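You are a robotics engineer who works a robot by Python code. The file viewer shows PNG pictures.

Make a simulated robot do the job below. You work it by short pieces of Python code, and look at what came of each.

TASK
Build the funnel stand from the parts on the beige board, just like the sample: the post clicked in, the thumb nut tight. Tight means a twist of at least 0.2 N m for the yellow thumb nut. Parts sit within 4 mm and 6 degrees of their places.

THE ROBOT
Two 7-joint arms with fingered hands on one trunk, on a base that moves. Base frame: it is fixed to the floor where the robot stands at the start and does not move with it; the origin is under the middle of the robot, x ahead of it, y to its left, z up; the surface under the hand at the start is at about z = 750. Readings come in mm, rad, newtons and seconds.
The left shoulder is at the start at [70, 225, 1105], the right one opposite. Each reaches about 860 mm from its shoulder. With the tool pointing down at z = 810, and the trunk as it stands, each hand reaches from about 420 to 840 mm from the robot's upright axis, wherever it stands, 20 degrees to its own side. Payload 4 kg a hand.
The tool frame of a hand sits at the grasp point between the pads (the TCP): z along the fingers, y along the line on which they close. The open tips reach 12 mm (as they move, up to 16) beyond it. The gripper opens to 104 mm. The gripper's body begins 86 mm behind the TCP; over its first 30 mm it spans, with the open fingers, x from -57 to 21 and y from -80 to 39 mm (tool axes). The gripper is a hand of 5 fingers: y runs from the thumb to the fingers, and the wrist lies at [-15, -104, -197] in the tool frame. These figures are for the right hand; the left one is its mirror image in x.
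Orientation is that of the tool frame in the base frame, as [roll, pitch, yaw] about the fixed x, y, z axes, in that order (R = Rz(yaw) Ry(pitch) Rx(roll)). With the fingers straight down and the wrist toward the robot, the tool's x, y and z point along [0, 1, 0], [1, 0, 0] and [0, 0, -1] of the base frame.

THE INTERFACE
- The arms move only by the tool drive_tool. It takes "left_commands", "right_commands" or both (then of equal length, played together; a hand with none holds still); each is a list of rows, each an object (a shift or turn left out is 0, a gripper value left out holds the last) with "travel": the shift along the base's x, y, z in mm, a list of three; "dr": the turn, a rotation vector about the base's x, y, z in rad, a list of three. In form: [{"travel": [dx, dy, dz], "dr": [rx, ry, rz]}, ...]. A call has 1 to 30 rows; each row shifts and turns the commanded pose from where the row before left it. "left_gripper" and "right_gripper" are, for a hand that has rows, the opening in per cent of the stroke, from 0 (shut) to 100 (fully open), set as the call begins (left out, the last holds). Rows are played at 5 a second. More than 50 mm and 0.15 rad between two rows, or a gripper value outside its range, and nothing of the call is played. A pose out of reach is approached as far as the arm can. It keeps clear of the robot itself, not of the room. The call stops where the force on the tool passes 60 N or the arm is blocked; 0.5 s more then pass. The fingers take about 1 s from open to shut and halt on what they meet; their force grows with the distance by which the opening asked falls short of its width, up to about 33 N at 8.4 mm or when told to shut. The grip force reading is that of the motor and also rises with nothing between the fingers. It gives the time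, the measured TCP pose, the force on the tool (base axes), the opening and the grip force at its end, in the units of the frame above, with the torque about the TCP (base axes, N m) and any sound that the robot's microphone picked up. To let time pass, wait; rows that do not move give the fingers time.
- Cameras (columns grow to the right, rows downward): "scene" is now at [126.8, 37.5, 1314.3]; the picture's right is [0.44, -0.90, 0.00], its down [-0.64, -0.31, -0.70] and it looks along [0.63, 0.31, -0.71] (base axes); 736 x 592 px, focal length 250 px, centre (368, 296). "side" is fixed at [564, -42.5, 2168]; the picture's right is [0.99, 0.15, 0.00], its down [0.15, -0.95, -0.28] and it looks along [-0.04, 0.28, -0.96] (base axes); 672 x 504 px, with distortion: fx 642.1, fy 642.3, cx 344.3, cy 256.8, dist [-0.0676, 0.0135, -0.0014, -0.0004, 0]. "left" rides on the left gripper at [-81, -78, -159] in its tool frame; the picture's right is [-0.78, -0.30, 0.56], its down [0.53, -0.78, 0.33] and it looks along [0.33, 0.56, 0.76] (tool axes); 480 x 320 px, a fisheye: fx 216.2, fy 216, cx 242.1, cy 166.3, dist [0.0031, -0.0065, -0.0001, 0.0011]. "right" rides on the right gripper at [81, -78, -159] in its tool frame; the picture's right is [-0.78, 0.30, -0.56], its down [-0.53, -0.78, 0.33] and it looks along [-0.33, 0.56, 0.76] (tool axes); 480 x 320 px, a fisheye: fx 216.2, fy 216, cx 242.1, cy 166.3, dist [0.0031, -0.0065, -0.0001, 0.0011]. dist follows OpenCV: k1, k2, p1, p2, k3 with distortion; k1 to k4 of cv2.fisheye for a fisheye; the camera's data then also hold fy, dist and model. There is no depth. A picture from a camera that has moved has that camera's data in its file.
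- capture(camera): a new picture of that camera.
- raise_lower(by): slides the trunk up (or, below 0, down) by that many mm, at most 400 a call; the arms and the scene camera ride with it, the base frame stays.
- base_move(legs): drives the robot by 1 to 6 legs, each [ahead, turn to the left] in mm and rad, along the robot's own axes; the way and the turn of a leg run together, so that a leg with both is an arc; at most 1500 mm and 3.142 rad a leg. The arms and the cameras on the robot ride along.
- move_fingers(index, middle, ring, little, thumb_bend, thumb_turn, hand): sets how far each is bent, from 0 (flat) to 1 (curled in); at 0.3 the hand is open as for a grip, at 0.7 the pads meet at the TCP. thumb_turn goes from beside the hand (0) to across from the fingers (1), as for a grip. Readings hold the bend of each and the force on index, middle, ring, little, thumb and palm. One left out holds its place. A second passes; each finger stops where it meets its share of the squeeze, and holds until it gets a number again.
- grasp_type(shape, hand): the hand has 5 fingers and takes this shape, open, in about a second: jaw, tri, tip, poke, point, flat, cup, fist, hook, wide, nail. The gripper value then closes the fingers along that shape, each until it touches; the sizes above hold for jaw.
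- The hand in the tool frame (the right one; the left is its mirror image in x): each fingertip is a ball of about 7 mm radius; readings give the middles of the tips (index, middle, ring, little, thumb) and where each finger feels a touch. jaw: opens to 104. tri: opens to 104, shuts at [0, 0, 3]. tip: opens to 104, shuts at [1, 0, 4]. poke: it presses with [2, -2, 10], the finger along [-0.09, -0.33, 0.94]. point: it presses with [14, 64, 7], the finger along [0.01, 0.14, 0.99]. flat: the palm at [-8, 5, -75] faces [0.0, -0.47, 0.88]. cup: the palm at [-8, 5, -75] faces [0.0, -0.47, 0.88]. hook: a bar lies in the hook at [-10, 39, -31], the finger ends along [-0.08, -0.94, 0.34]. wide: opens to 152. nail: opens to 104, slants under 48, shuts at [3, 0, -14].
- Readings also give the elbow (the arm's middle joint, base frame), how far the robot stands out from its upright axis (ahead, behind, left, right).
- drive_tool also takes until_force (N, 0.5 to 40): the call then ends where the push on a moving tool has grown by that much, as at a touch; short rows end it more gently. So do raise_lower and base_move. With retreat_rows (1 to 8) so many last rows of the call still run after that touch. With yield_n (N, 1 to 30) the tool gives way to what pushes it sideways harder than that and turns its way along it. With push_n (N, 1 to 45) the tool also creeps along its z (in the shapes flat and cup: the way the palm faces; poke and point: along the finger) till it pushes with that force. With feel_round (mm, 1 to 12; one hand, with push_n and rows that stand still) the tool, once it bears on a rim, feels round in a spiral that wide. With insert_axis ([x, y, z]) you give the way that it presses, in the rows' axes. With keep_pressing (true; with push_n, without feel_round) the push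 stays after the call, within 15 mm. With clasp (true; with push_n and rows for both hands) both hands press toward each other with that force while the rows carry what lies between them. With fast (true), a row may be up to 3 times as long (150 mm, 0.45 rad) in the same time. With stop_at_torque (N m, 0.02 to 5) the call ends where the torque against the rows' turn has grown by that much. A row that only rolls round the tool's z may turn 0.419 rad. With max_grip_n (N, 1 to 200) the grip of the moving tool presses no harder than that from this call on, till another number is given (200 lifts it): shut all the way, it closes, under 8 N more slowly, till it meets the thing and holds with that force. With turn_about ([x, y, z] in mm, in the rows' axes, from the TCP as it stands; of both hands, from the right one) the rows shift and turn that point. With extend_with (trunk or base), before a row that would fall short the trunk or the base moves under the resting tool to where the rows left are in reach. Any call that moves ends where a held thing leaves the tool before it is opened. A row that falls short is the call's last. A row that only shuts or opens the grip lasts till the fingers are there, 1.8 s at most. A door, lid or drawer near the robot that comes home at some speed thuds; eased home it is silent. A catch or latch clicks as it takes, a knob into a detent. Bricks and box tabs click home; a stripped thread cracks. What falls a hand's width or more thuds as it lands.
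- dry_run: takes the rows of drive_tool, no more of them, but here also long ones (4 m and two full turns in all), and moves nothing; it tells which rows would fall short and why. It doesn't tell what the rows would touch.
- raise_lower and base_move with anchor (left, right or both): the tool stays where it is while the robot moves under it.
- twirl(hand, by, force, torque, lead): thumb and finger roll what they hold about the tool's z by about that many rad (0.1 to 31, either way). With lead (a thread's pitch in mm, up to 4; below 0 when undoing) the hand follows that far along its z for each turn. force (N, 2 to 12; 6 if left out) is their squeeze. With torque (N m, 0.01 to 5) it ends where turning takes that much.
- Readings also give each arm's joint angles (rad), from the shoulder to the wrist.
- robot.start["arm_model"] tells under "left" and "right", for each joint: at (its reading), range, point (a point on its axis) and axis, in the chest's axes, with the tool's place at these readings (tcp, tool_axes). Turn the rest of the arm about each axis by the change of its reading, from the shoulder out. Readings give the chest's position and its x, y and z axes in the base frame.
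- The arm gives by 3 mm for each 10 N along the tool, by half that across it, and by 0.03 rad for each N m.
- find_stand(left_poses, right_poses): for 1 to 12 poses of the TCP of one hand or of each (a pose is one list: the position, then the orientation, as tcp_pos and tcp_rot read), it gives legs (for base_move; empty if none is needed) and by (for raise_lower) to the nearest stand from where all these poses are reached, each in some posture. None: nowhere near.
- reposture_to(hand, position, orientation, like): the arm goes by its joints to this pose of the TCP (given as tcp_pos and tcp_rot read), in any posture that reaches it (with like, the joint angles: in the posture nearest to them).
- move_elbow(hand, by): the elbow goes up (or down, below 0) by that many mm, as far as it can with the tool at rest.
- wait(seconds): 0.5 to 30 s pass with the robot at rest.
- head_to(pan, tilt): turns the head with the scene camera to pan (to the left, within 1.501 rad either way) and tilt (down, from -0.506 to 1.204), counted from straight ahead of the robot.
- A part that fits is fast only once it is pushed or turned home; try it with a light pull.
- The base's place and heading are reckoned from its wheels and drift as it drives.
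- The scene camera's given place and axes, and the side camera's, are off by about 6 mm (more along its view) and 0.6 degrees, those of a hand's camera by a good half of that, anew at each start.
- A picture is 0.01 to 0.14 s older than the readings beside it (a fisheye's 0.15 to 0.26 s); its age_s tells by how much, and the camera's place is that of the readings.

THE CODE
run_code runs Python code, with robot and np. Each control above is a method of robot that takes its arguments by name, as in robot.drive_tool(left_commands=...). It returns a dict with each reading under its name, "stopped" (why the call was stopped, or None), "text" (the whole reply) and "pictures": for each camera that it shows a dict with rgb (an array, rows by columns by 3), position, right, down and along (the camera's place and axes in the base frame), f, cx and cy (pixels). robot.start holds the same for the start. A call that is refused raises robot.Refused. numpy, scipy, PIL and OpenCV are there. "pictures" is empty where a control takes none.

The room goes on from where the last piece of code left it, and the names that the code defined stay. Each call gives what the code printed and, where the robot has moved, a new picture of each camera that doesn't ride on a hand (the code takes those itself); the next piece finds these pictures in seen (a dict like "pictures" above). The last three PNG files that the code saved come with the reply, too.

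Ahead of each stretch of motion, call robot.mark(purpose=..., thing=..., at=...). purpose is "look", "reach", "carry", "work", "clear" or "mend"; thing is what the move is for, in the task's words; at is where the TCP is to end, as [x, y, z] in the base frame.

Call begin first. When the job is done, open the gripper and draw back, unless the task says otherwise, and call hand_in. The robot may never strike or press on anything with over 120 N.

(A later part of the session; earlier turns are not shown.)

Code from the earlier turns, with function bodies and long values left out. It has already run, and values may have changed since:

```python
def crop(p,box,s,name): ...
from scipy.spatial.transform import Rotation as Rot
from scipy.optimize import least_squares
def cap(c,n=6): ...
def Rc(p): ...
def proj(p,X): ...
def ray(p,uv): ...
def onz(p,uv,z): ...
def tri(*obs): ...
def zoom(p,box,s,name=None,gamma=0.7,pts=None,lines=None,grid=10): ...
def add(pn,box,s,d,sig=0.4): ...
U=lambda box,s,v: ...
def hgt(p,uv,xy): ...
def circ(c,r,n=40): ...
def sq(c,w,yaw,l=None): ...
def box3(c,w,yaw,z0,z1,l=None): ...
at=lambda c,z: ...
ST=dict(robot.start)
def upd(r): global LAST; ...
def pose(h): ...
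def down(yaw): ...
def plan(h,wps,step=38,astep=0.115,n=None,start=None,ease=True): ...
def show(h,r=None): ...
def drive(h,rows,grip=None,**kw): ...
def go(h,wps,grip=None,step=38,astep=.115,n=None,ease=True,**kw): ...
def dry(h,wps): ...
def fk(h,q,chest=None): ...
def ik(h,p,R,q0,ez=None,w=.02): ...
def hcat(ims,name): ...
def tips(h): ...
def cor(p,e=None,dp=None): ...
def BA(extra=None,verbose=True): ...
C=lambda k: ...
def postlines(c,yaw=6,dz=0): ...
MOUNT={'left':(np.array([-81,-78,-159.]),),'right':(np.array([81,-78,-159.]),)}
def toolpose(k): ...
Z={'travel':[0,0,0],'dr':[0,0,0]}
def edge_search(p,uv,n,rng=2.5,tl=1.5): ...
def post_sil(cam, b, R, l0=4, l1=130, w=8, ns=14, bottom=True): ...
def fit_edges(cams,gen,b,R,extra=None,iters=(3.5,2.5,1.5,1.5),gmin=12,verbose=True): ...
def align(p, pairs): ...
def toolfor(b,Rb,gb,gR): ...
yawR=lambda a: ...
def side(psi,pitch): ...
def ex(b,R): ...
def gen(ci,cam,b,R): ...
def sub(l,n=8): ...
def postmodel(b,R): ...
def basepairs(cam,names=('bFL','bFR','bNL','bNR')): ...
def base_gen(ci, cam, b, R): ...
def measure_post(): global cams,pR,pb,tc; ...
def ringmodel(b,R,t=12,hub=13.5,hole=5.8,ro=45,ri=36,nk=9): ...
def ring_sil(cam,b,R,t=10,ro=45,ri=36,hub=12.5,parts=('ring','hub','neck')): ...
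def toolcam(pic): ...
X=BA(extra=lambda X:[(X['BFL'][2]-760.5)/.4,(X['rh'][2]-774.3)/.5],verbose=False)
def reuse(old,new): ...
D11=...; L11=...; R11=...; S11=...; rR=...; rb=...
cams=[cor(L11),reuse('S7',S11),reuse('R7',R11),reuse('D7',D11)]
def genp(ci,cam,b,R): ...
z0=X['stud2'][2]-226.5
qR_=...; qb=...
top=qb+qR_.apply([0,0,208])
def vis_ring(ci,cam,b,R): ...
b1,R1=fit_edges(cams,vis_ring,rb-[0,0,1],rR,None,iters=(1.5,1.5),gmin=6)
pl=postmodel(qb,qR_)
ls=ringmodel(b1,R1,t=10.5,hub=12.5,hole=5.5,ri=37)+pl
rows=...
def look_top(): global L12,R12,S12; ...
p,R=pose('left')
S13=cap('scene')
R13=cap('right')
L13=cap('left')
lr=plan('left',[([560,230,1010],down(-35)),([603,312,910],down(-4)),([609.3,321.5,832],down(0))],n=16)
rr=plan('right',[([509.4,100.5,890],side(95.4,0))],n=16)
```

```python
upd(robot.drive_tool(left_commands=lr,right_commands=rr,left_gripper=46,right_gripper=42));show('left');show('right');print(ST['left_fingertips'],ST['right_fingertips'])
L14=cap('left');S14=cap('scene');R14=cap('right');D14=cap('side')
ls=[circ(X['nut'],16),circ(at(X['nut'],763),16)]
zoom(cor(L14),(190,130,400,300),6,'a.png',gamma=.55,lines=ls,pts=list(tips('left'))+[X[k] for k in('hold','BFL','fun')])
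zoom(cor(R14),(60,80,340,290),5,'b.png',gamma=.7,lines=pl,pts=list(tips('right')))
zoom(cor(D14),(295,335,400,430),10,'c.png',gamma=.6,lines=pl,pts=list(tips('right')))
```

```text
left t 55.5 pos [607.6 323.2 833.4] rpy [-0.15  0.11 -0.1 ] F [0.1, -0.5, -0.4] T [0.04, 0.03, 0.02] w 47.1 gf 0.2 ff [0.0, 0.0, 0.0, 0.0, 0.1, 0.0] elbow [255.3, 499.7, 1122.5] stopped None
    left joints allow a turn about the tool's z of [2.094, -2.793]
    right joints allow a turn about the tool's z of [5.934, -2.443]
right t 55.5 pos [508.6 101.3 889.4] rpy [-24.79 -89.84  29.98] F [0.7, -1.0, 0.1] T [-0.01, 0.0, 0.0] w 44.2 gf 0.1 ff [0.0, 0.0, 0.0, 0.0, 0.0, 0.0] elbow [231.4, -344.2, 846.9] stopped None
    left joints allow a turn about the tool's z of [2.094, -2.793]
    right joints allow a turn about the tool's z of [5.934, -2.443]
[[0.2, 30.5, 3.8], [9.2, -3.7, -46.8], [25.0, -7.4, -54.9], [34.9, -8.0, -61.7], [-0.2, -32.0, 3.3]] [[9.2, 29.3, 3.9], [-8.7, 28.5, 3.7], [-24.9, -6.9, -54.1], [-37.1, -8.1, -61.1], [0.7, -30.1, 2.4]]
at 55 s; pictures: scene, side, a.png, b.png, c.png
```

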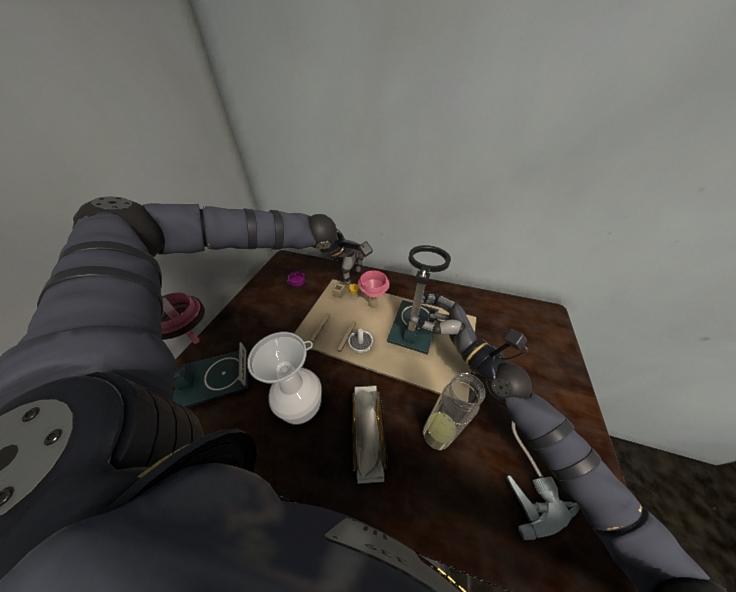

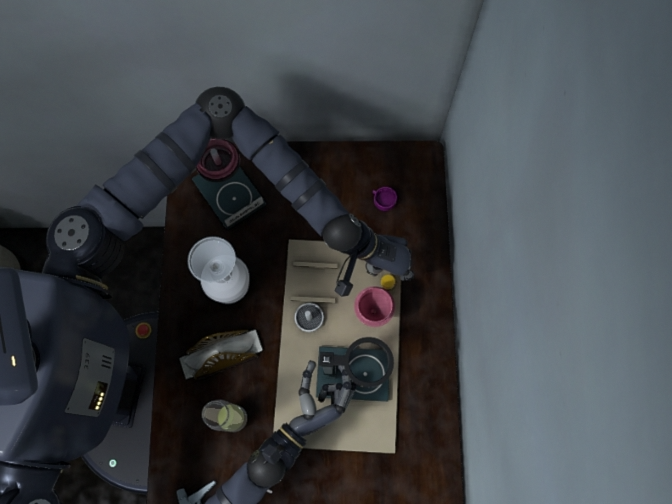

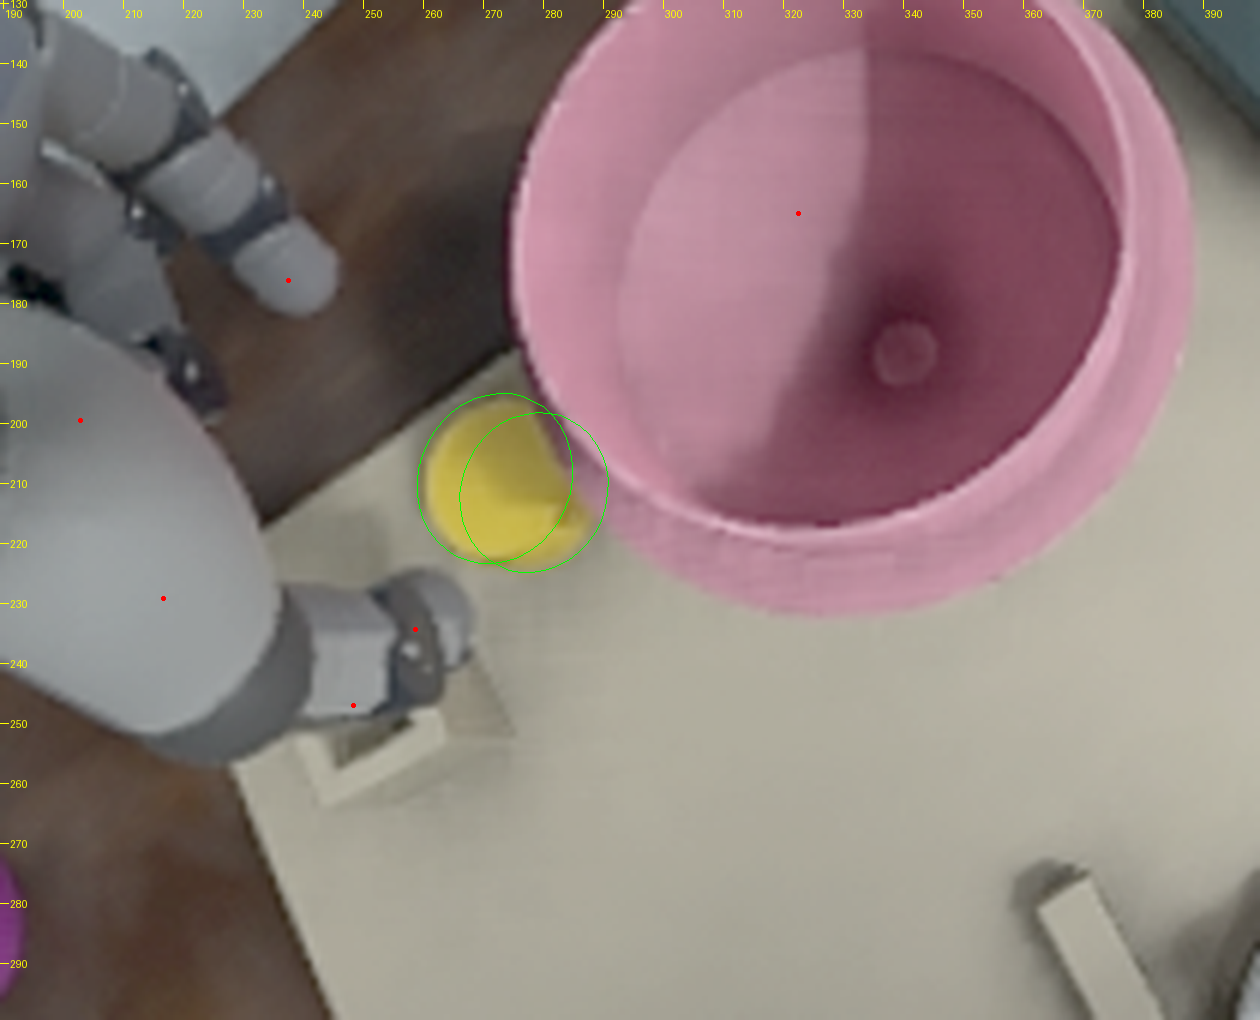

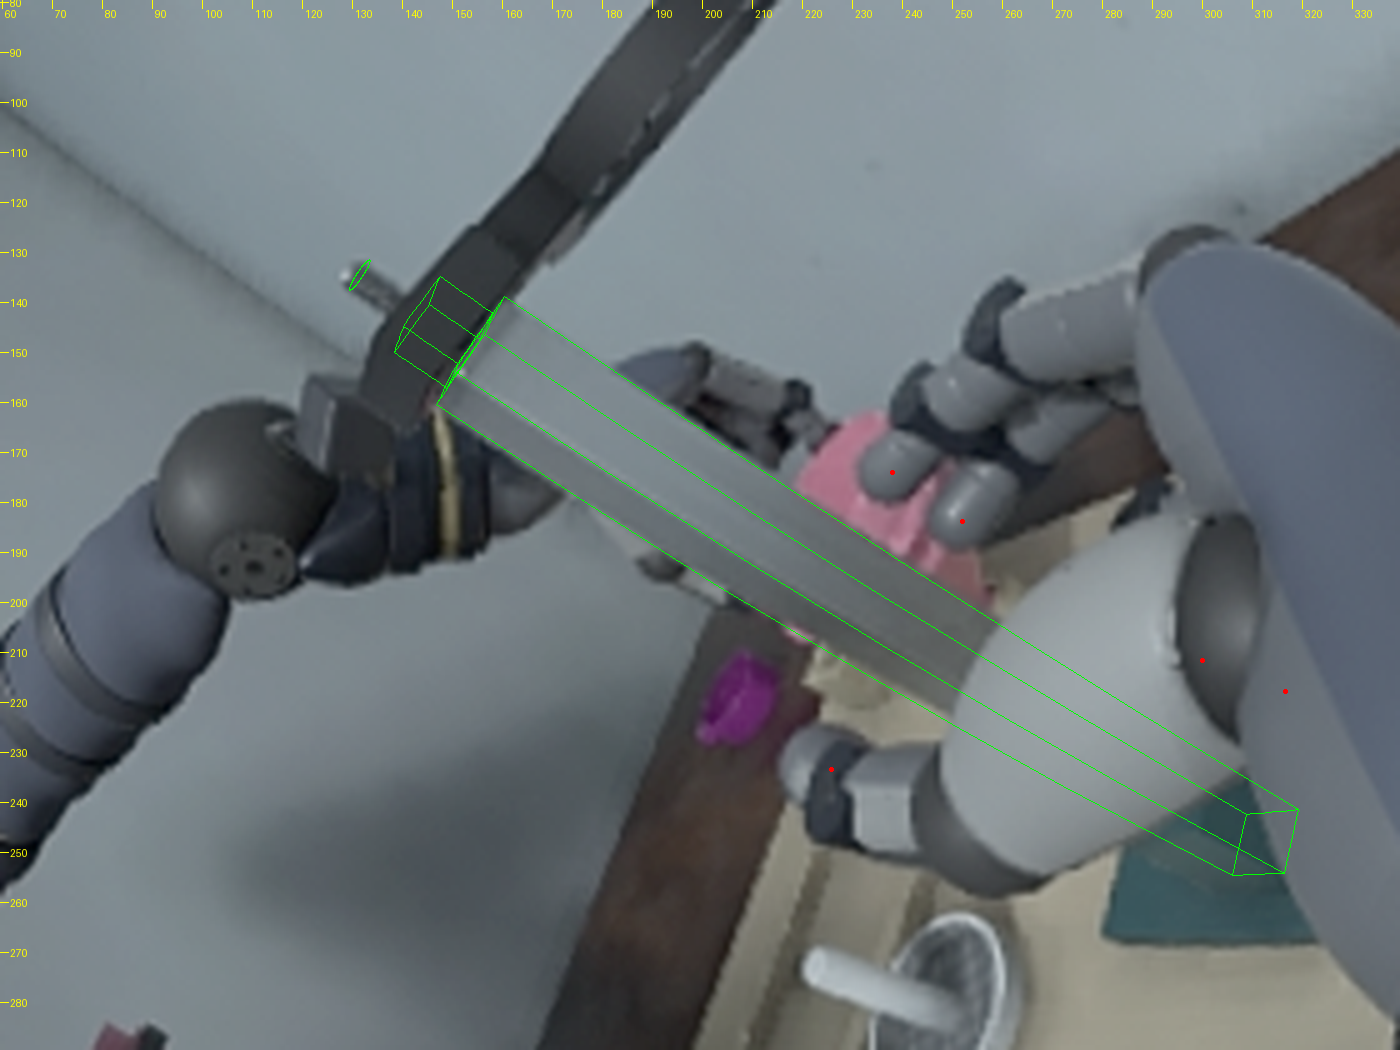

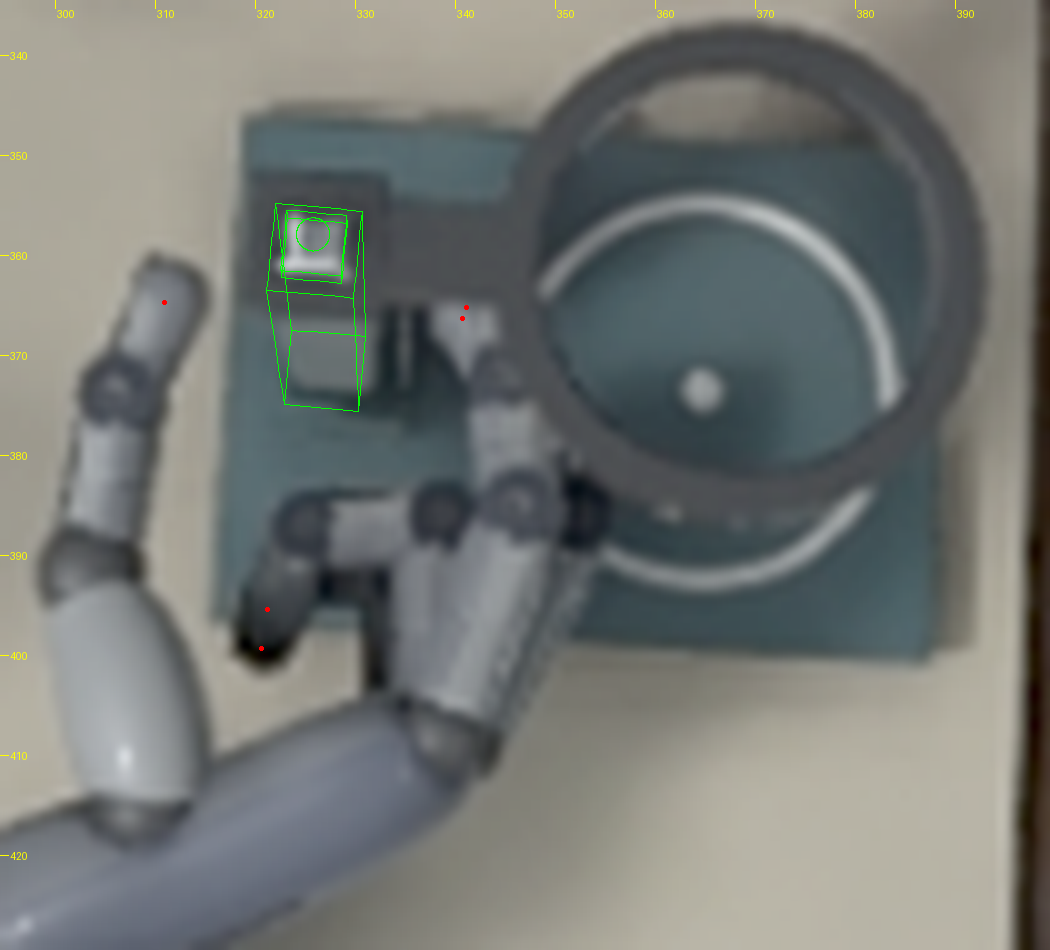

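```python
go('left',[([609.0,321.0,777.5],down(0))],step=14)
print(ST['left_fingertips'],ST['left_touch'])
L15=cap('left');t15=toolcam(L15)
p,R=pose('left');print(fk('left',ST['left_joint angles'])[0],L15['position']-R.apply(MOUNT['left'][0]))
ls=[circ([0,0,-3],15.5),circ([0,0,15],15.5)]
zoom(t15,(200,150,300,260),10,'a.png',gamma=.55,lines=ls,pts=np.array(ST['left_fingertips']))
```

```text
left t 57.2 pos [609.6 318.8 774.2] rpy [-0.15  0.23 -0.22] F [-0.2, 0.0, -0.2] T [0.01, -0.01, 0.05] w 47.1 gf 0.0 ff [0.0, 0.0, 0.0, 0.1, 0.0, 0.0] elbow [264.2, 490.7, 1094.0] stopped None
    left joints allow a turn about the tool's z of [0.349, -2.618]
[[0.2, 30.5, 3.8], [9.2, -3.7, -46.8], [25.0, -7.4, -54.9], [34.9, -8.0, -61.7], [-0.2, -32.0, 3.3]] [[-7.7, 10.2, 4.1], [8.3, 10.8, 4.1], None, None, [-0.3, -15.6, 3.9]]
[610.54 319.62 775.6 ] [610.72 319.37 776.18]
at 57 s; pictures: scene, side, a.png
```

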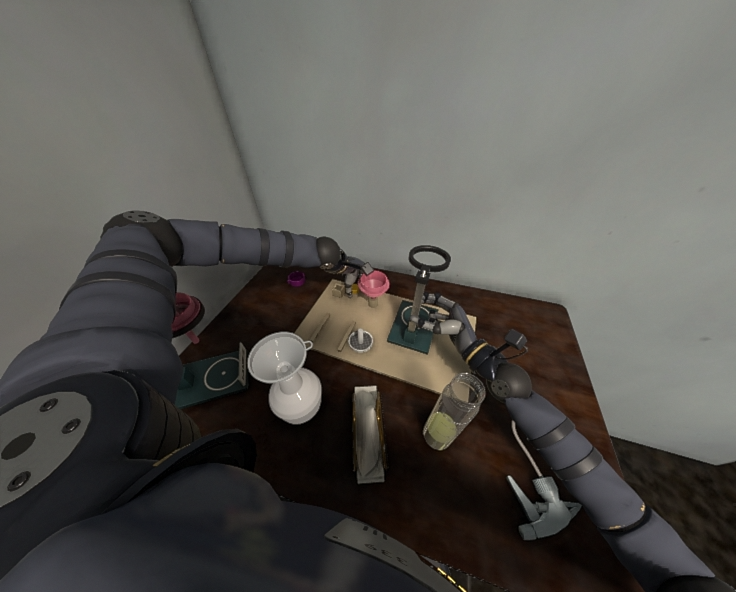

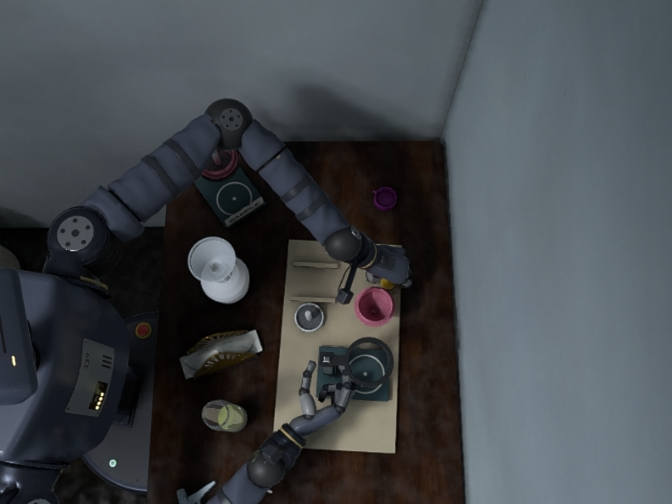

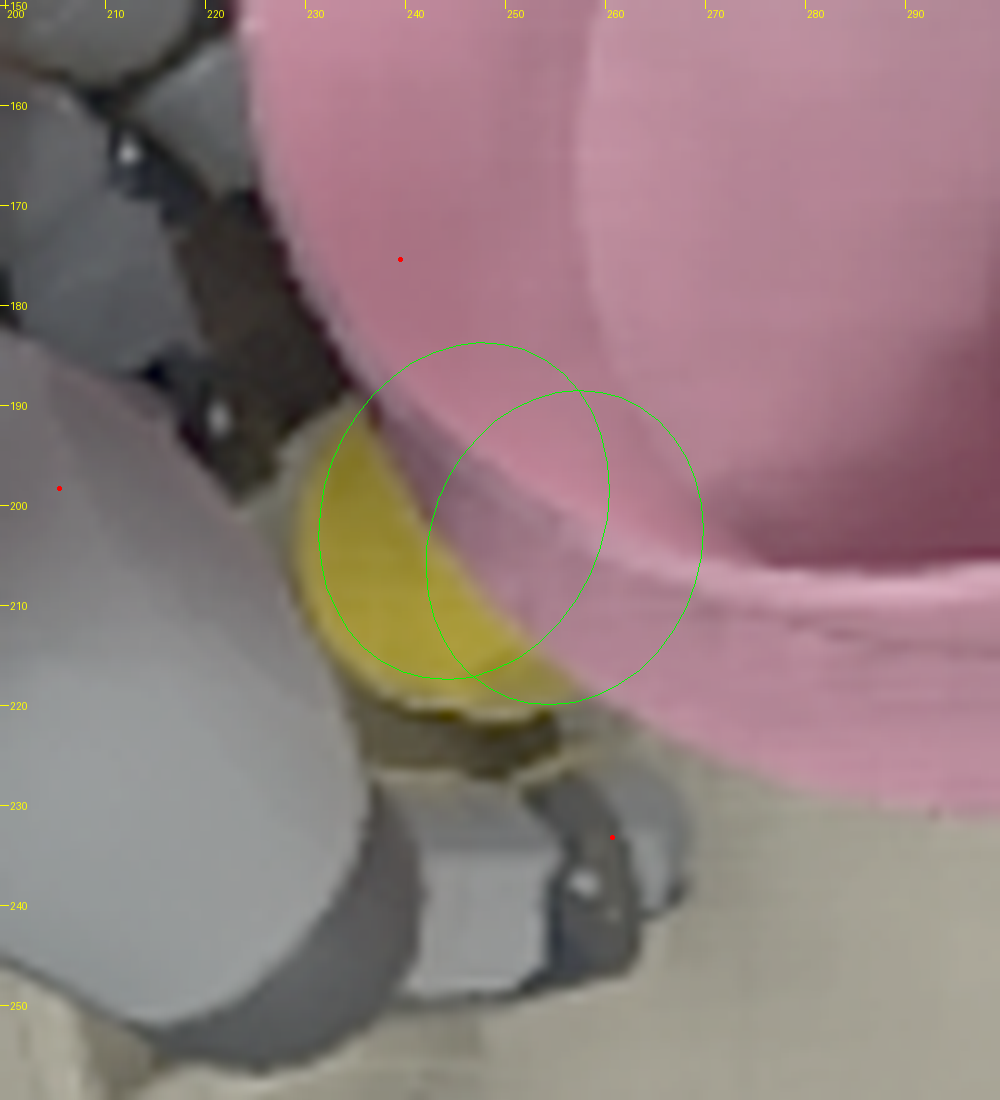

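```python
drive('left',[{'travel':[-1,2.2,1.2],'dr':[0,0,0]},Z,Z,Z,Z,Z],grip=0,max_grip_n=10)
print(ST['left_fingertips'],LAST.get('left_touch'))
L16=cap('left');t16=toolcam(L16)
zoom(t16,(200,150,300,260),10,'a.png',gamma=.55,lines=ls,pts=np.array(ST['left_fingertips']))
```

```text
left t 58.8 pos [609.3 321.7 776.4] rpy [-0.15  0.11 -0.22] F [-0.1, 0.7, 1.0] T [-0.01, 0.03, -0.02] w 27.6 gf 10.0 ff [9.2, 0.0, 0.0, 0.0, 9.1, 0.1] elbow [263.7, 493.1, 1097.1] stopped None
    left joints allow a turn about the tool's z of [0.349, -2.618]
[[0.7, 19.3, 3.6], [8.0, -4.4, -50.6], [26.1, -7.2, -59.2], [35.3, -7.9, -64.3], [-0.3, -20.5, 2.3]] [[-0.5, 15.7, 3.8], None, None, None, [0.1, -16.0, 1.0]]
at 59 s; pictures: scene, side, a.png
```

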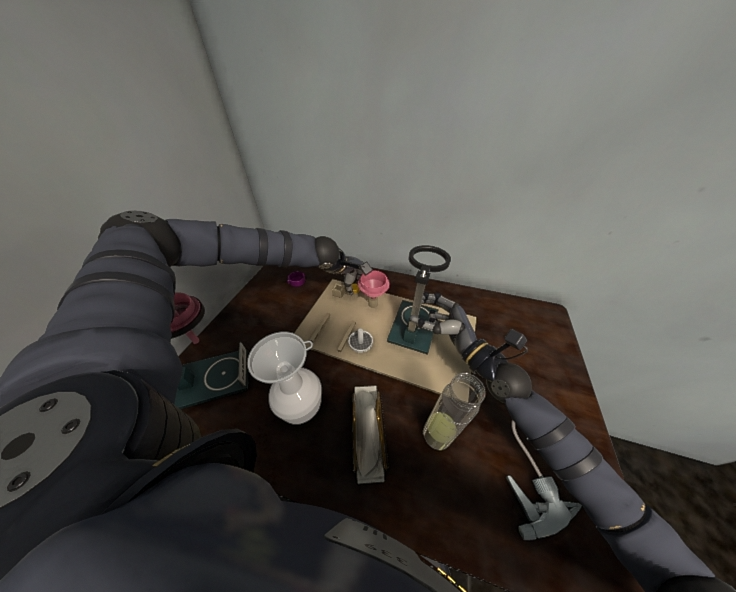

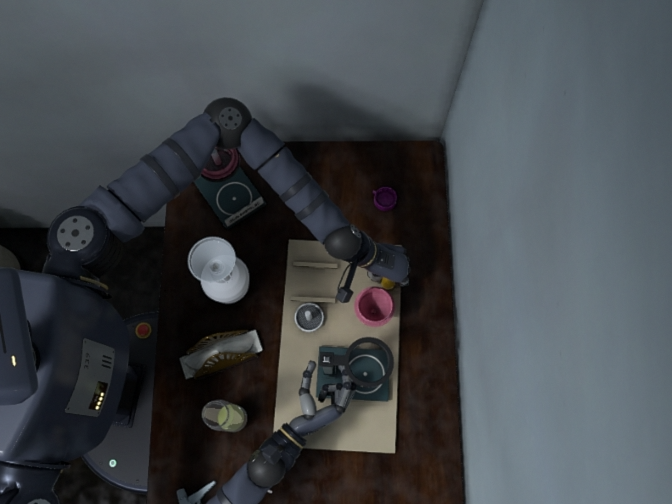

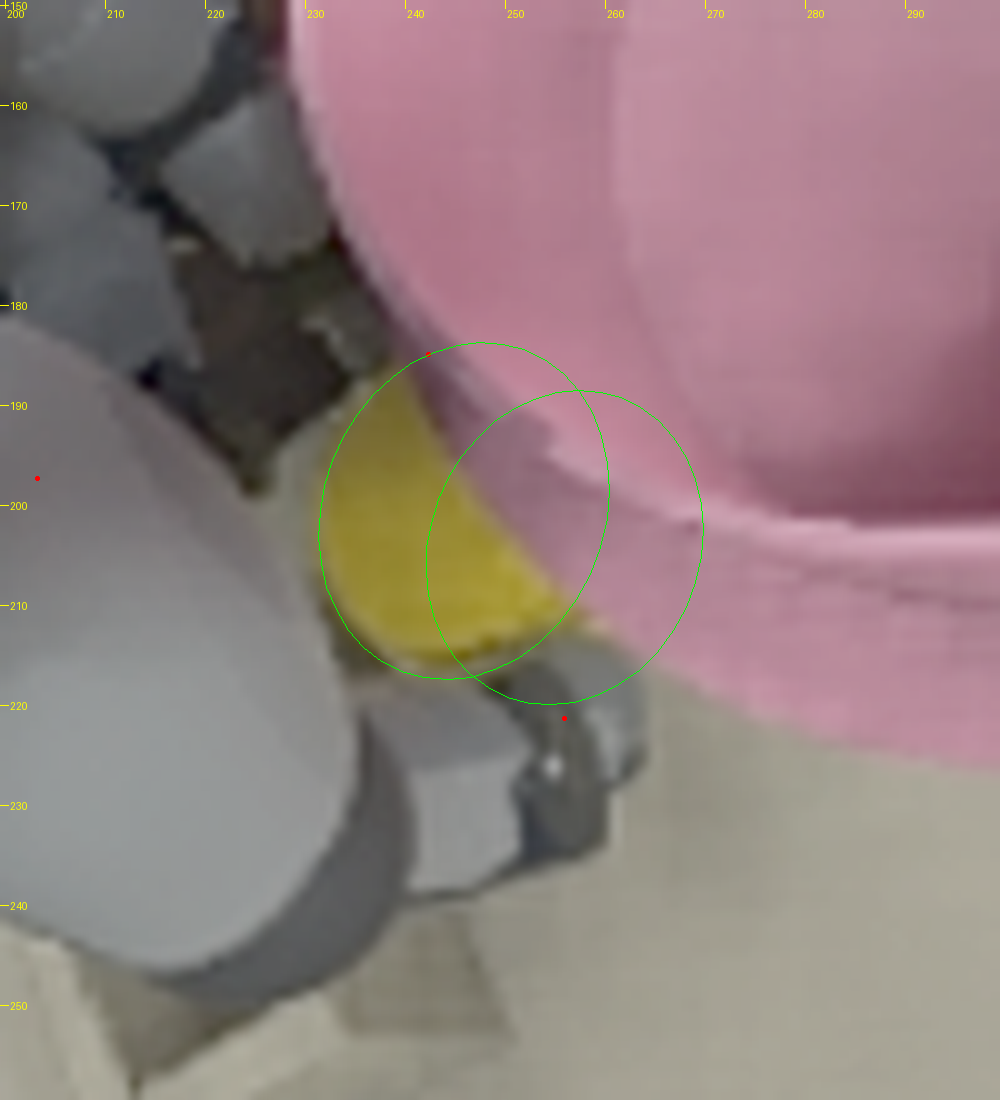

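```python
robot.mark(purpose='carry',thing='thumb nut',at=[510,104,1015])
lr=plan('left',[([609,324,880],down(0)),([565,235,1020],down(-20)),([520,125,1034],down(-38)),([509.7,104.2,1027],down(-40))])
rr=[Z]*len(lr)
upd(robot.drive_tool(left_commands=lr,right_commands=rr,right_gripper=4));show('left');show('right');print(ST['left_fingertips'],LAST.get('left_touch'),ST['right_fingertips'],LAST.get('right_touch'))
L17=cap('left');S17=cap('scene');R17=cap('right');D17=cap('side')
p,R=pose('left');print(fk('left',ST['left_joint angles'])[0],L17['position']-R.apply(MOUNT['left'][0]))
nutl=[p+R.apply(circ([0,0,z],15.5)) for z in(-3,15)]
hcat([zoom(cor(L17),(215,165,300,245),10,gamma=.55,lines=nutl+pl),zoom(cor(S17),(405,240,450,295),12,gamma=.6,lines=nutl+pl)],'a.png')
zoom(cor(R17),(75,80,190,185),10,'b.png',gamma=.7,lines=nutl+pl)
```

```text
left t 62.2 pos [ 509.8  106.  1030.2] rpy [ -0.03  -0.29 -39.81] F [0.3, 0.1, -0.7] T [0.01, -0.02, 0.02] w 27.6 gf 9.8 ff [9.2, 0.1, 0.0, 0.1, 9.2, 0.0] elbow [289.7, 454.9, 1198.8] stopped None
    left joints allow a turn about the tool's z of [2.967, -2.967]
    right joints allow a turn about the tool's z of [5.934, -2.443]
right t 62.2 pos [510.3 100.7 889.8] rpy [-11.38 -89.9   16.46] F [1.4, 0.7, -0.5] T [0.0, 0.02, -0.06] w 9.1 gf 21.6 ff [10.9, 10.4, 0.0, 0.0, 19.8, 0.0] elbow [232.6, -349.8, 850.0] stopped None
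    left joints allow a turn about the tool's z of [2.967, -2.967]
    right joints allow a turn about the tool's z of [5.934, -2.443]
[[0.7, 19.3, 3.6], [7.5, -3.0, -57.7], [25.0, -5.2, -65.6], [36.8, -5.6, -70.5], [-0.3, -20.5, 2.3]] [[0.8, 15.8, 2.5], None, None, None, [-0.8, -13.4, 1.2]] [[8.2, 11.6, 4.2], [-9.0, 11.9, 4.4], [-24.9, -4.3, -66.4], [-37.1, -6.4, -70.8], [0.0, -13.1, 2.1]] [[8.2, 7.9, 3.8], [-9.4, 8.1, 3.5], None, None, [0.1, -8.5, 2.5]]
[ 510.89  106.05 1028.11] [ 510.46  104.73 1030.05]
at 62 s; pictures: scene, side, a.png, b.png
```

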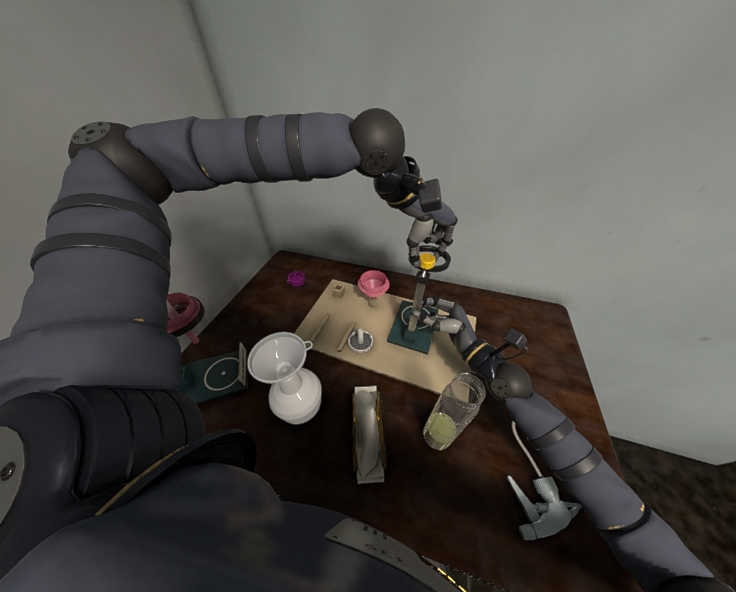

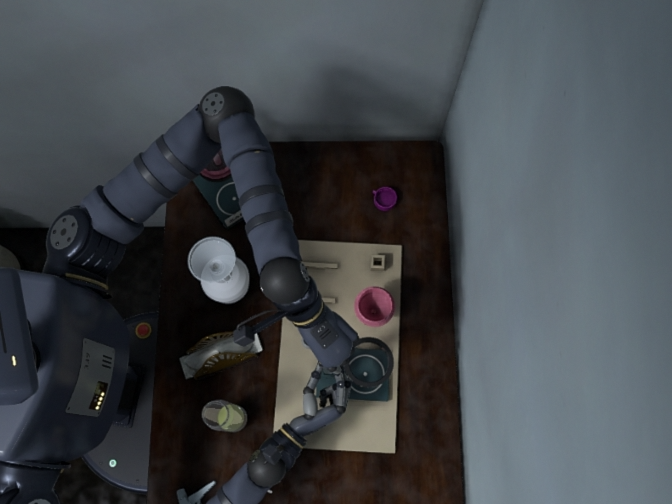

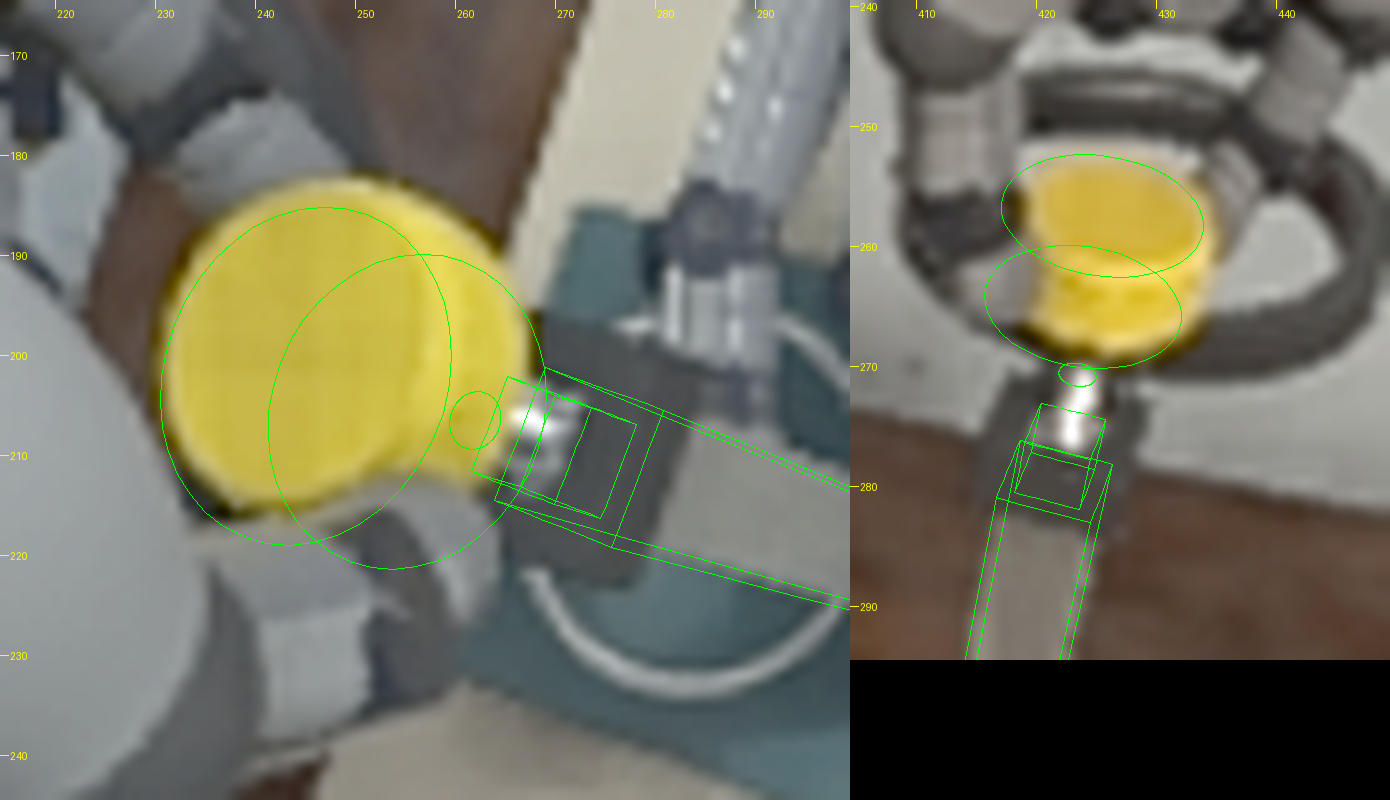

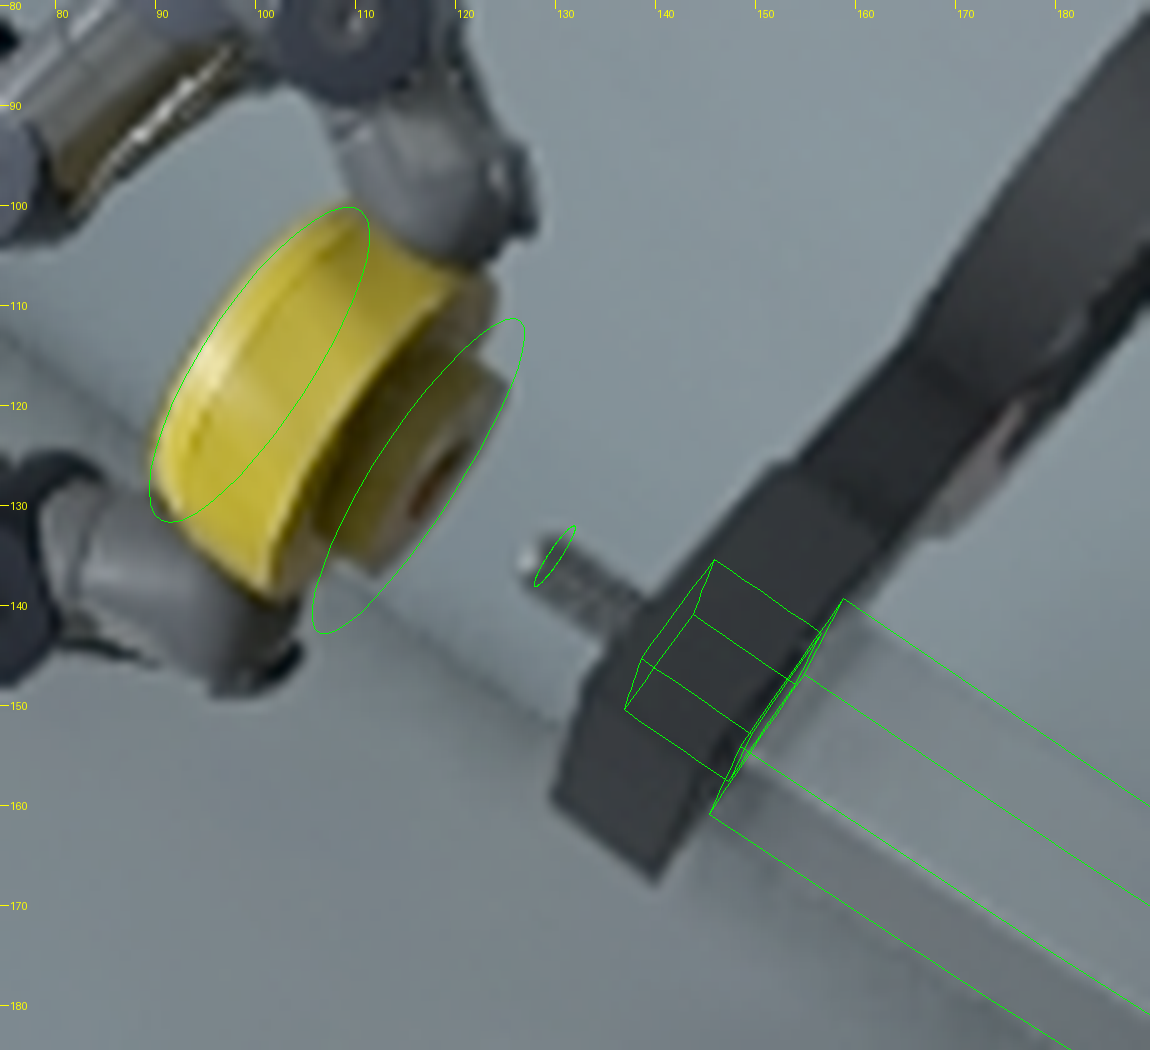

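```python
cams=[cor(L17),cor(S17),cor(R17)]
def genp2(ci,cam,b,R): return post_sil(cam,b,R,l0=[135,135,135][ci],l1=[185,188,198][ci],bottom=False,ns=10)
qb,qR_=fit_edges(cams,genp2,np.array([509.5,104,776.]),yawR(5.4),lambda b,R:np.r_[(b[2]-776)/.1,(R*yawR(-5.4)).as_rotvec()/[.002,.002,.005]],iters=(1.5,1.5),gmin=6)
studtop=qb+qR_.apply([0,0,226]);print('stud',studtop)
pl=postmodel(qb,qR_)
# manual outline points of the nut: (camera, circle id, pixel)
bl,bs,br=(215,165),(405,240),(75,80)
NP=[(0,'top',U(bl,10,v)) for v in [(163,360),(180,275),(215,222),(260,190),(310,178),(175,440),(215,495),(270,515),(330,497)]]
NP+=[(0,'bot',U(bl,10,v)) for v in [(530,350),(515,290),(470,225),(520,420),(495,470)]]
NP+=[(1,'top',U(bs,12,(v[0]-850,v[1]))) for v in [(1120,163),(1070,172),(1170,175)]]
NP+=[(1,'bot',U(bs,12,(v[0]-850,v[1]))) for v in [(1115,350),(1060,338),(1170,337),(1200,305)]]
NP+=[(2,'top',U(br,10,v)) for v in [(160,420),(200,345),(255,272),(320,215)]]
NP+=[(2,'bot',U(br,10,v)) for v in [(272,585),(295,490),(345,395),(410,320),(497,300),(300,590)]]
NP+=[(2,'boss',U(br,10,v)) for v in [(378,574),(508,385),(450,500),(485,445),(415,548)]]
NP+=[(2,'hole',U(br,10,(440,480)))]
def nutres(x):
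    b=x[:3];R=Rot.from_rotvec([x[3],x[4],0]);r,h,hb,rb_=x[5:9];out=[]
    cs={'top':b+R.apply(circ([0,0,0],r-.7,360)),'bot':b+R.apply(circ([0,0,-h],r-.3,360)),'boss':b+R.apply(circ([0,0,-hb],rb_,360))}
    for ci,k,uv in NP:
        if k=='hole': out+=list((proj(cams[ci],b+R.apply([0,0,-hb]))[0]-uv)/.4);continue
        q=proj(cams[ci],cs[k]);i=np.argmin(np.linalg.norm(q-uv,axis=1));t=q[(i+1)%359]-q[i-1];t/=np.linalg.norm(t);d=uv-q[i];out.append((t[0]*d[1]-t[1]*d[0])/.5)
    return np.r_[out,(r-15.3)/.5,(h-13)/2,(hb-19)/2,(rb_-10)/1,x[3]/.1,x[4]/.1]
s=least_squares(nutres,[511,103,1032,0,0,15.3,13,19,10],loss='soft_l1',diff_step=1e-4,x_scale=[1,1,1,.05,.05,1,1,1,1]);x=s.x;print(x,np.degrees(x[3:5]),np.sqrt(np.mean(s.fun**2)))
nb,nR=x[:3],Rot.from_rotvec([x[3],x[4],0]);hole=nb+nR.apply([0,0,-x[7]]);print('hole',hole,'hole-stud',hole-studtop,'nut in tool',R.inv().apply(nb-p))
nutl=[nb+nR.apply(circ([0,0,z],r)) for z,r in((0,x[5]),(-x[6],x[5]),(-x[7],x[8]),(-x[7],3))]+[np.array([hole,at(hole,985)])]
hcat([zoom(cams[0],(215,165,300,245),10,gamma=.55,lines=nutl+pl),zoom(cams[1],(405,240,450,295),12,gamma=.6,lines=nutl+pl)],'a.png')
zoom(cams[2],(75,80,190,185),10,'b.png',gamma=.7,lines=nutl+pl)
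```

```text
fit [508.71 103.64 776.  ] [0.02 0.01 5.42] n [20, 20, 18] rms 0.31780358233060757 sd [0.35 0.34 0.1  0.2  0.19 0.49]
stud [ 508.75  103.56 1002.  ]
[ 511.07  103.34 1033.05    0.05    0.04   16.48   13.15   20.03    9.61] [2.8 2.2] 0.9355562543767526
hole [ 510.31  104.32 1013.06] hole-stud [ 1.56  0.76 11.06] nut in tool [-1.21  2.68 -2.86]
at 62 s; pictures: a.png, b.png
```

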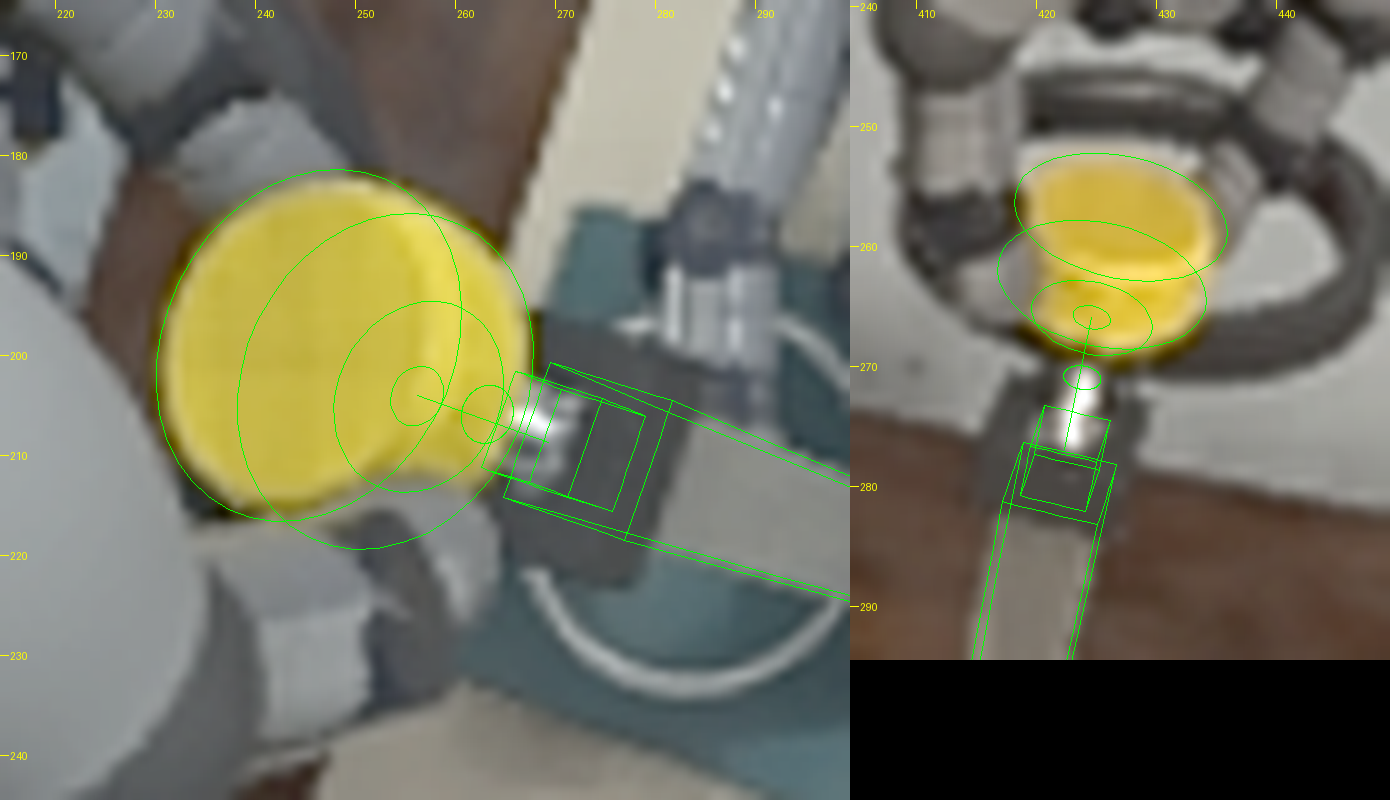

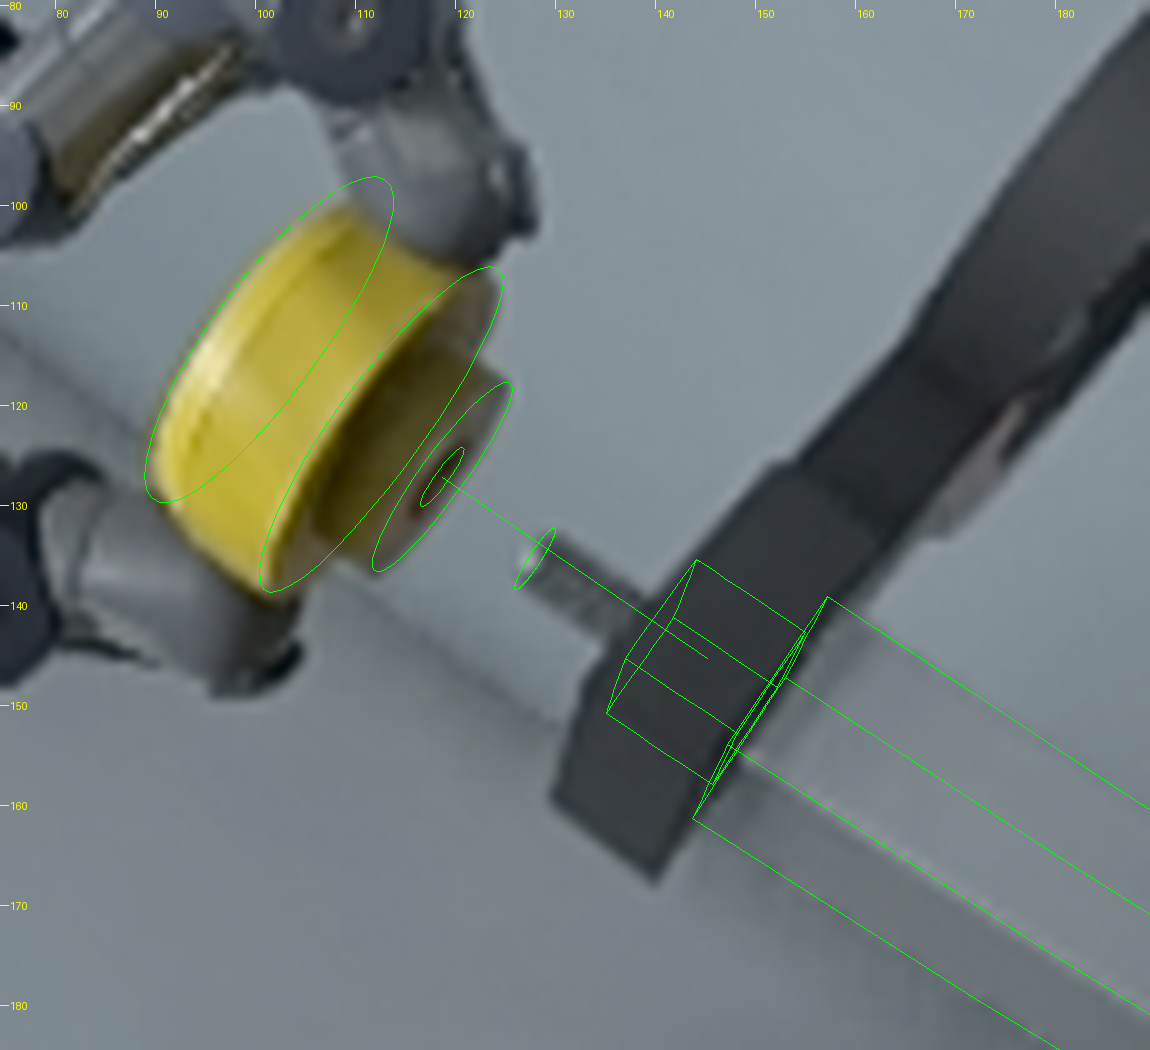

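```python
dr=np.array([-.033,-.026,0]);p,R=pose('left')
sh=np.array([-1.4,-.6,0])-(Rot.from_rotvec(dr).apply(hole-p)-(hole-p));print(sh)
rows=[{'travel':[sh[0]*.6,sh[1]*.6,-2.5],'dr':list(dr*.6)},{'travel':[sh[0]*.4,sh[1]*.4,-2.5],'dr':list(dr*.4)}]+[{'travel':[0,0,-2],'dr':[0,0,0]}]*10
drive('left',rows,until_force=2.5);show('right');print(ST['left_fingertips'],LAST.get('left_touch'))
def look_nut(name='a.png'):
    global LN,RN,SN
    LN=cap('left');RN=cap('right');SN=cap('scene')
    hcat([zoom(RN,(85,85,175,180),9,gamma=.7),zoom(LN,(215,165,300,245),7,gamma=.55)],name)
look_nut()
```

```text
[-1.84 -0.04 -0.08]
left t 64.8 pos [ 507.7  105.2 1008.5] rpy [ -2.1    0.34 -39.75] F [2.5, 0.7, -0.5] T [0.0, 0.0, 0.0] w 26.8 gf 9.7 ff [10.0, 0.0, 0.0, 0.0, 8.8, 0.0] elbow [287.6, 459.2, 1190.5] stopped stopped in row 10 (left hand): the force on the tool changed by as much as was asked; the commanded pose now lies on the row's line, as far along as the tool got
    left joints allow a turn about the tool's z of [3.142, -2.967]
    stopped in row 10 (left hand) the force on the tool changed by as much as was asked; the commanded pose now lies on the row's line, as far along as the tool got
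right t 64.8 pos [510.3 100.7 889.9] rpy [-11.38 -89.9   16.46] F [0.3, 0.6, 0.0] T [0.01, 0.07, -0.06] w 9.9 gf 21.8 ff [10.7, 9.8, 0.0, 0.1, 19.9, 0.1] elbow [232.6, -349.8, 850.0] stopped stopped in row 10 (left hand): the force on the tool changed by as much as was asked; the commanded pose now lies on the row's line, as far along as the tool got
    left joints allow a turn about the tool's z of [3.142, -2.967]
    stopped in row 10 (left hand) the force on the tool changed by as much as was asked; the commanded pose now lies on the row's line, as far along as the tool got
[[0.7, 19.3, 3.6], [7.5, -3.0, -57.7], [25.4, -4.2, -65.9], [37.1, -5.3, -71.0], [-1.8, -18.6, 3.0]] [[0.3, 15.7, 2.9], None, None, None, [-0.9, -14.0, 1.9]]
at 65 s; pictures: scene, side, a.png
```

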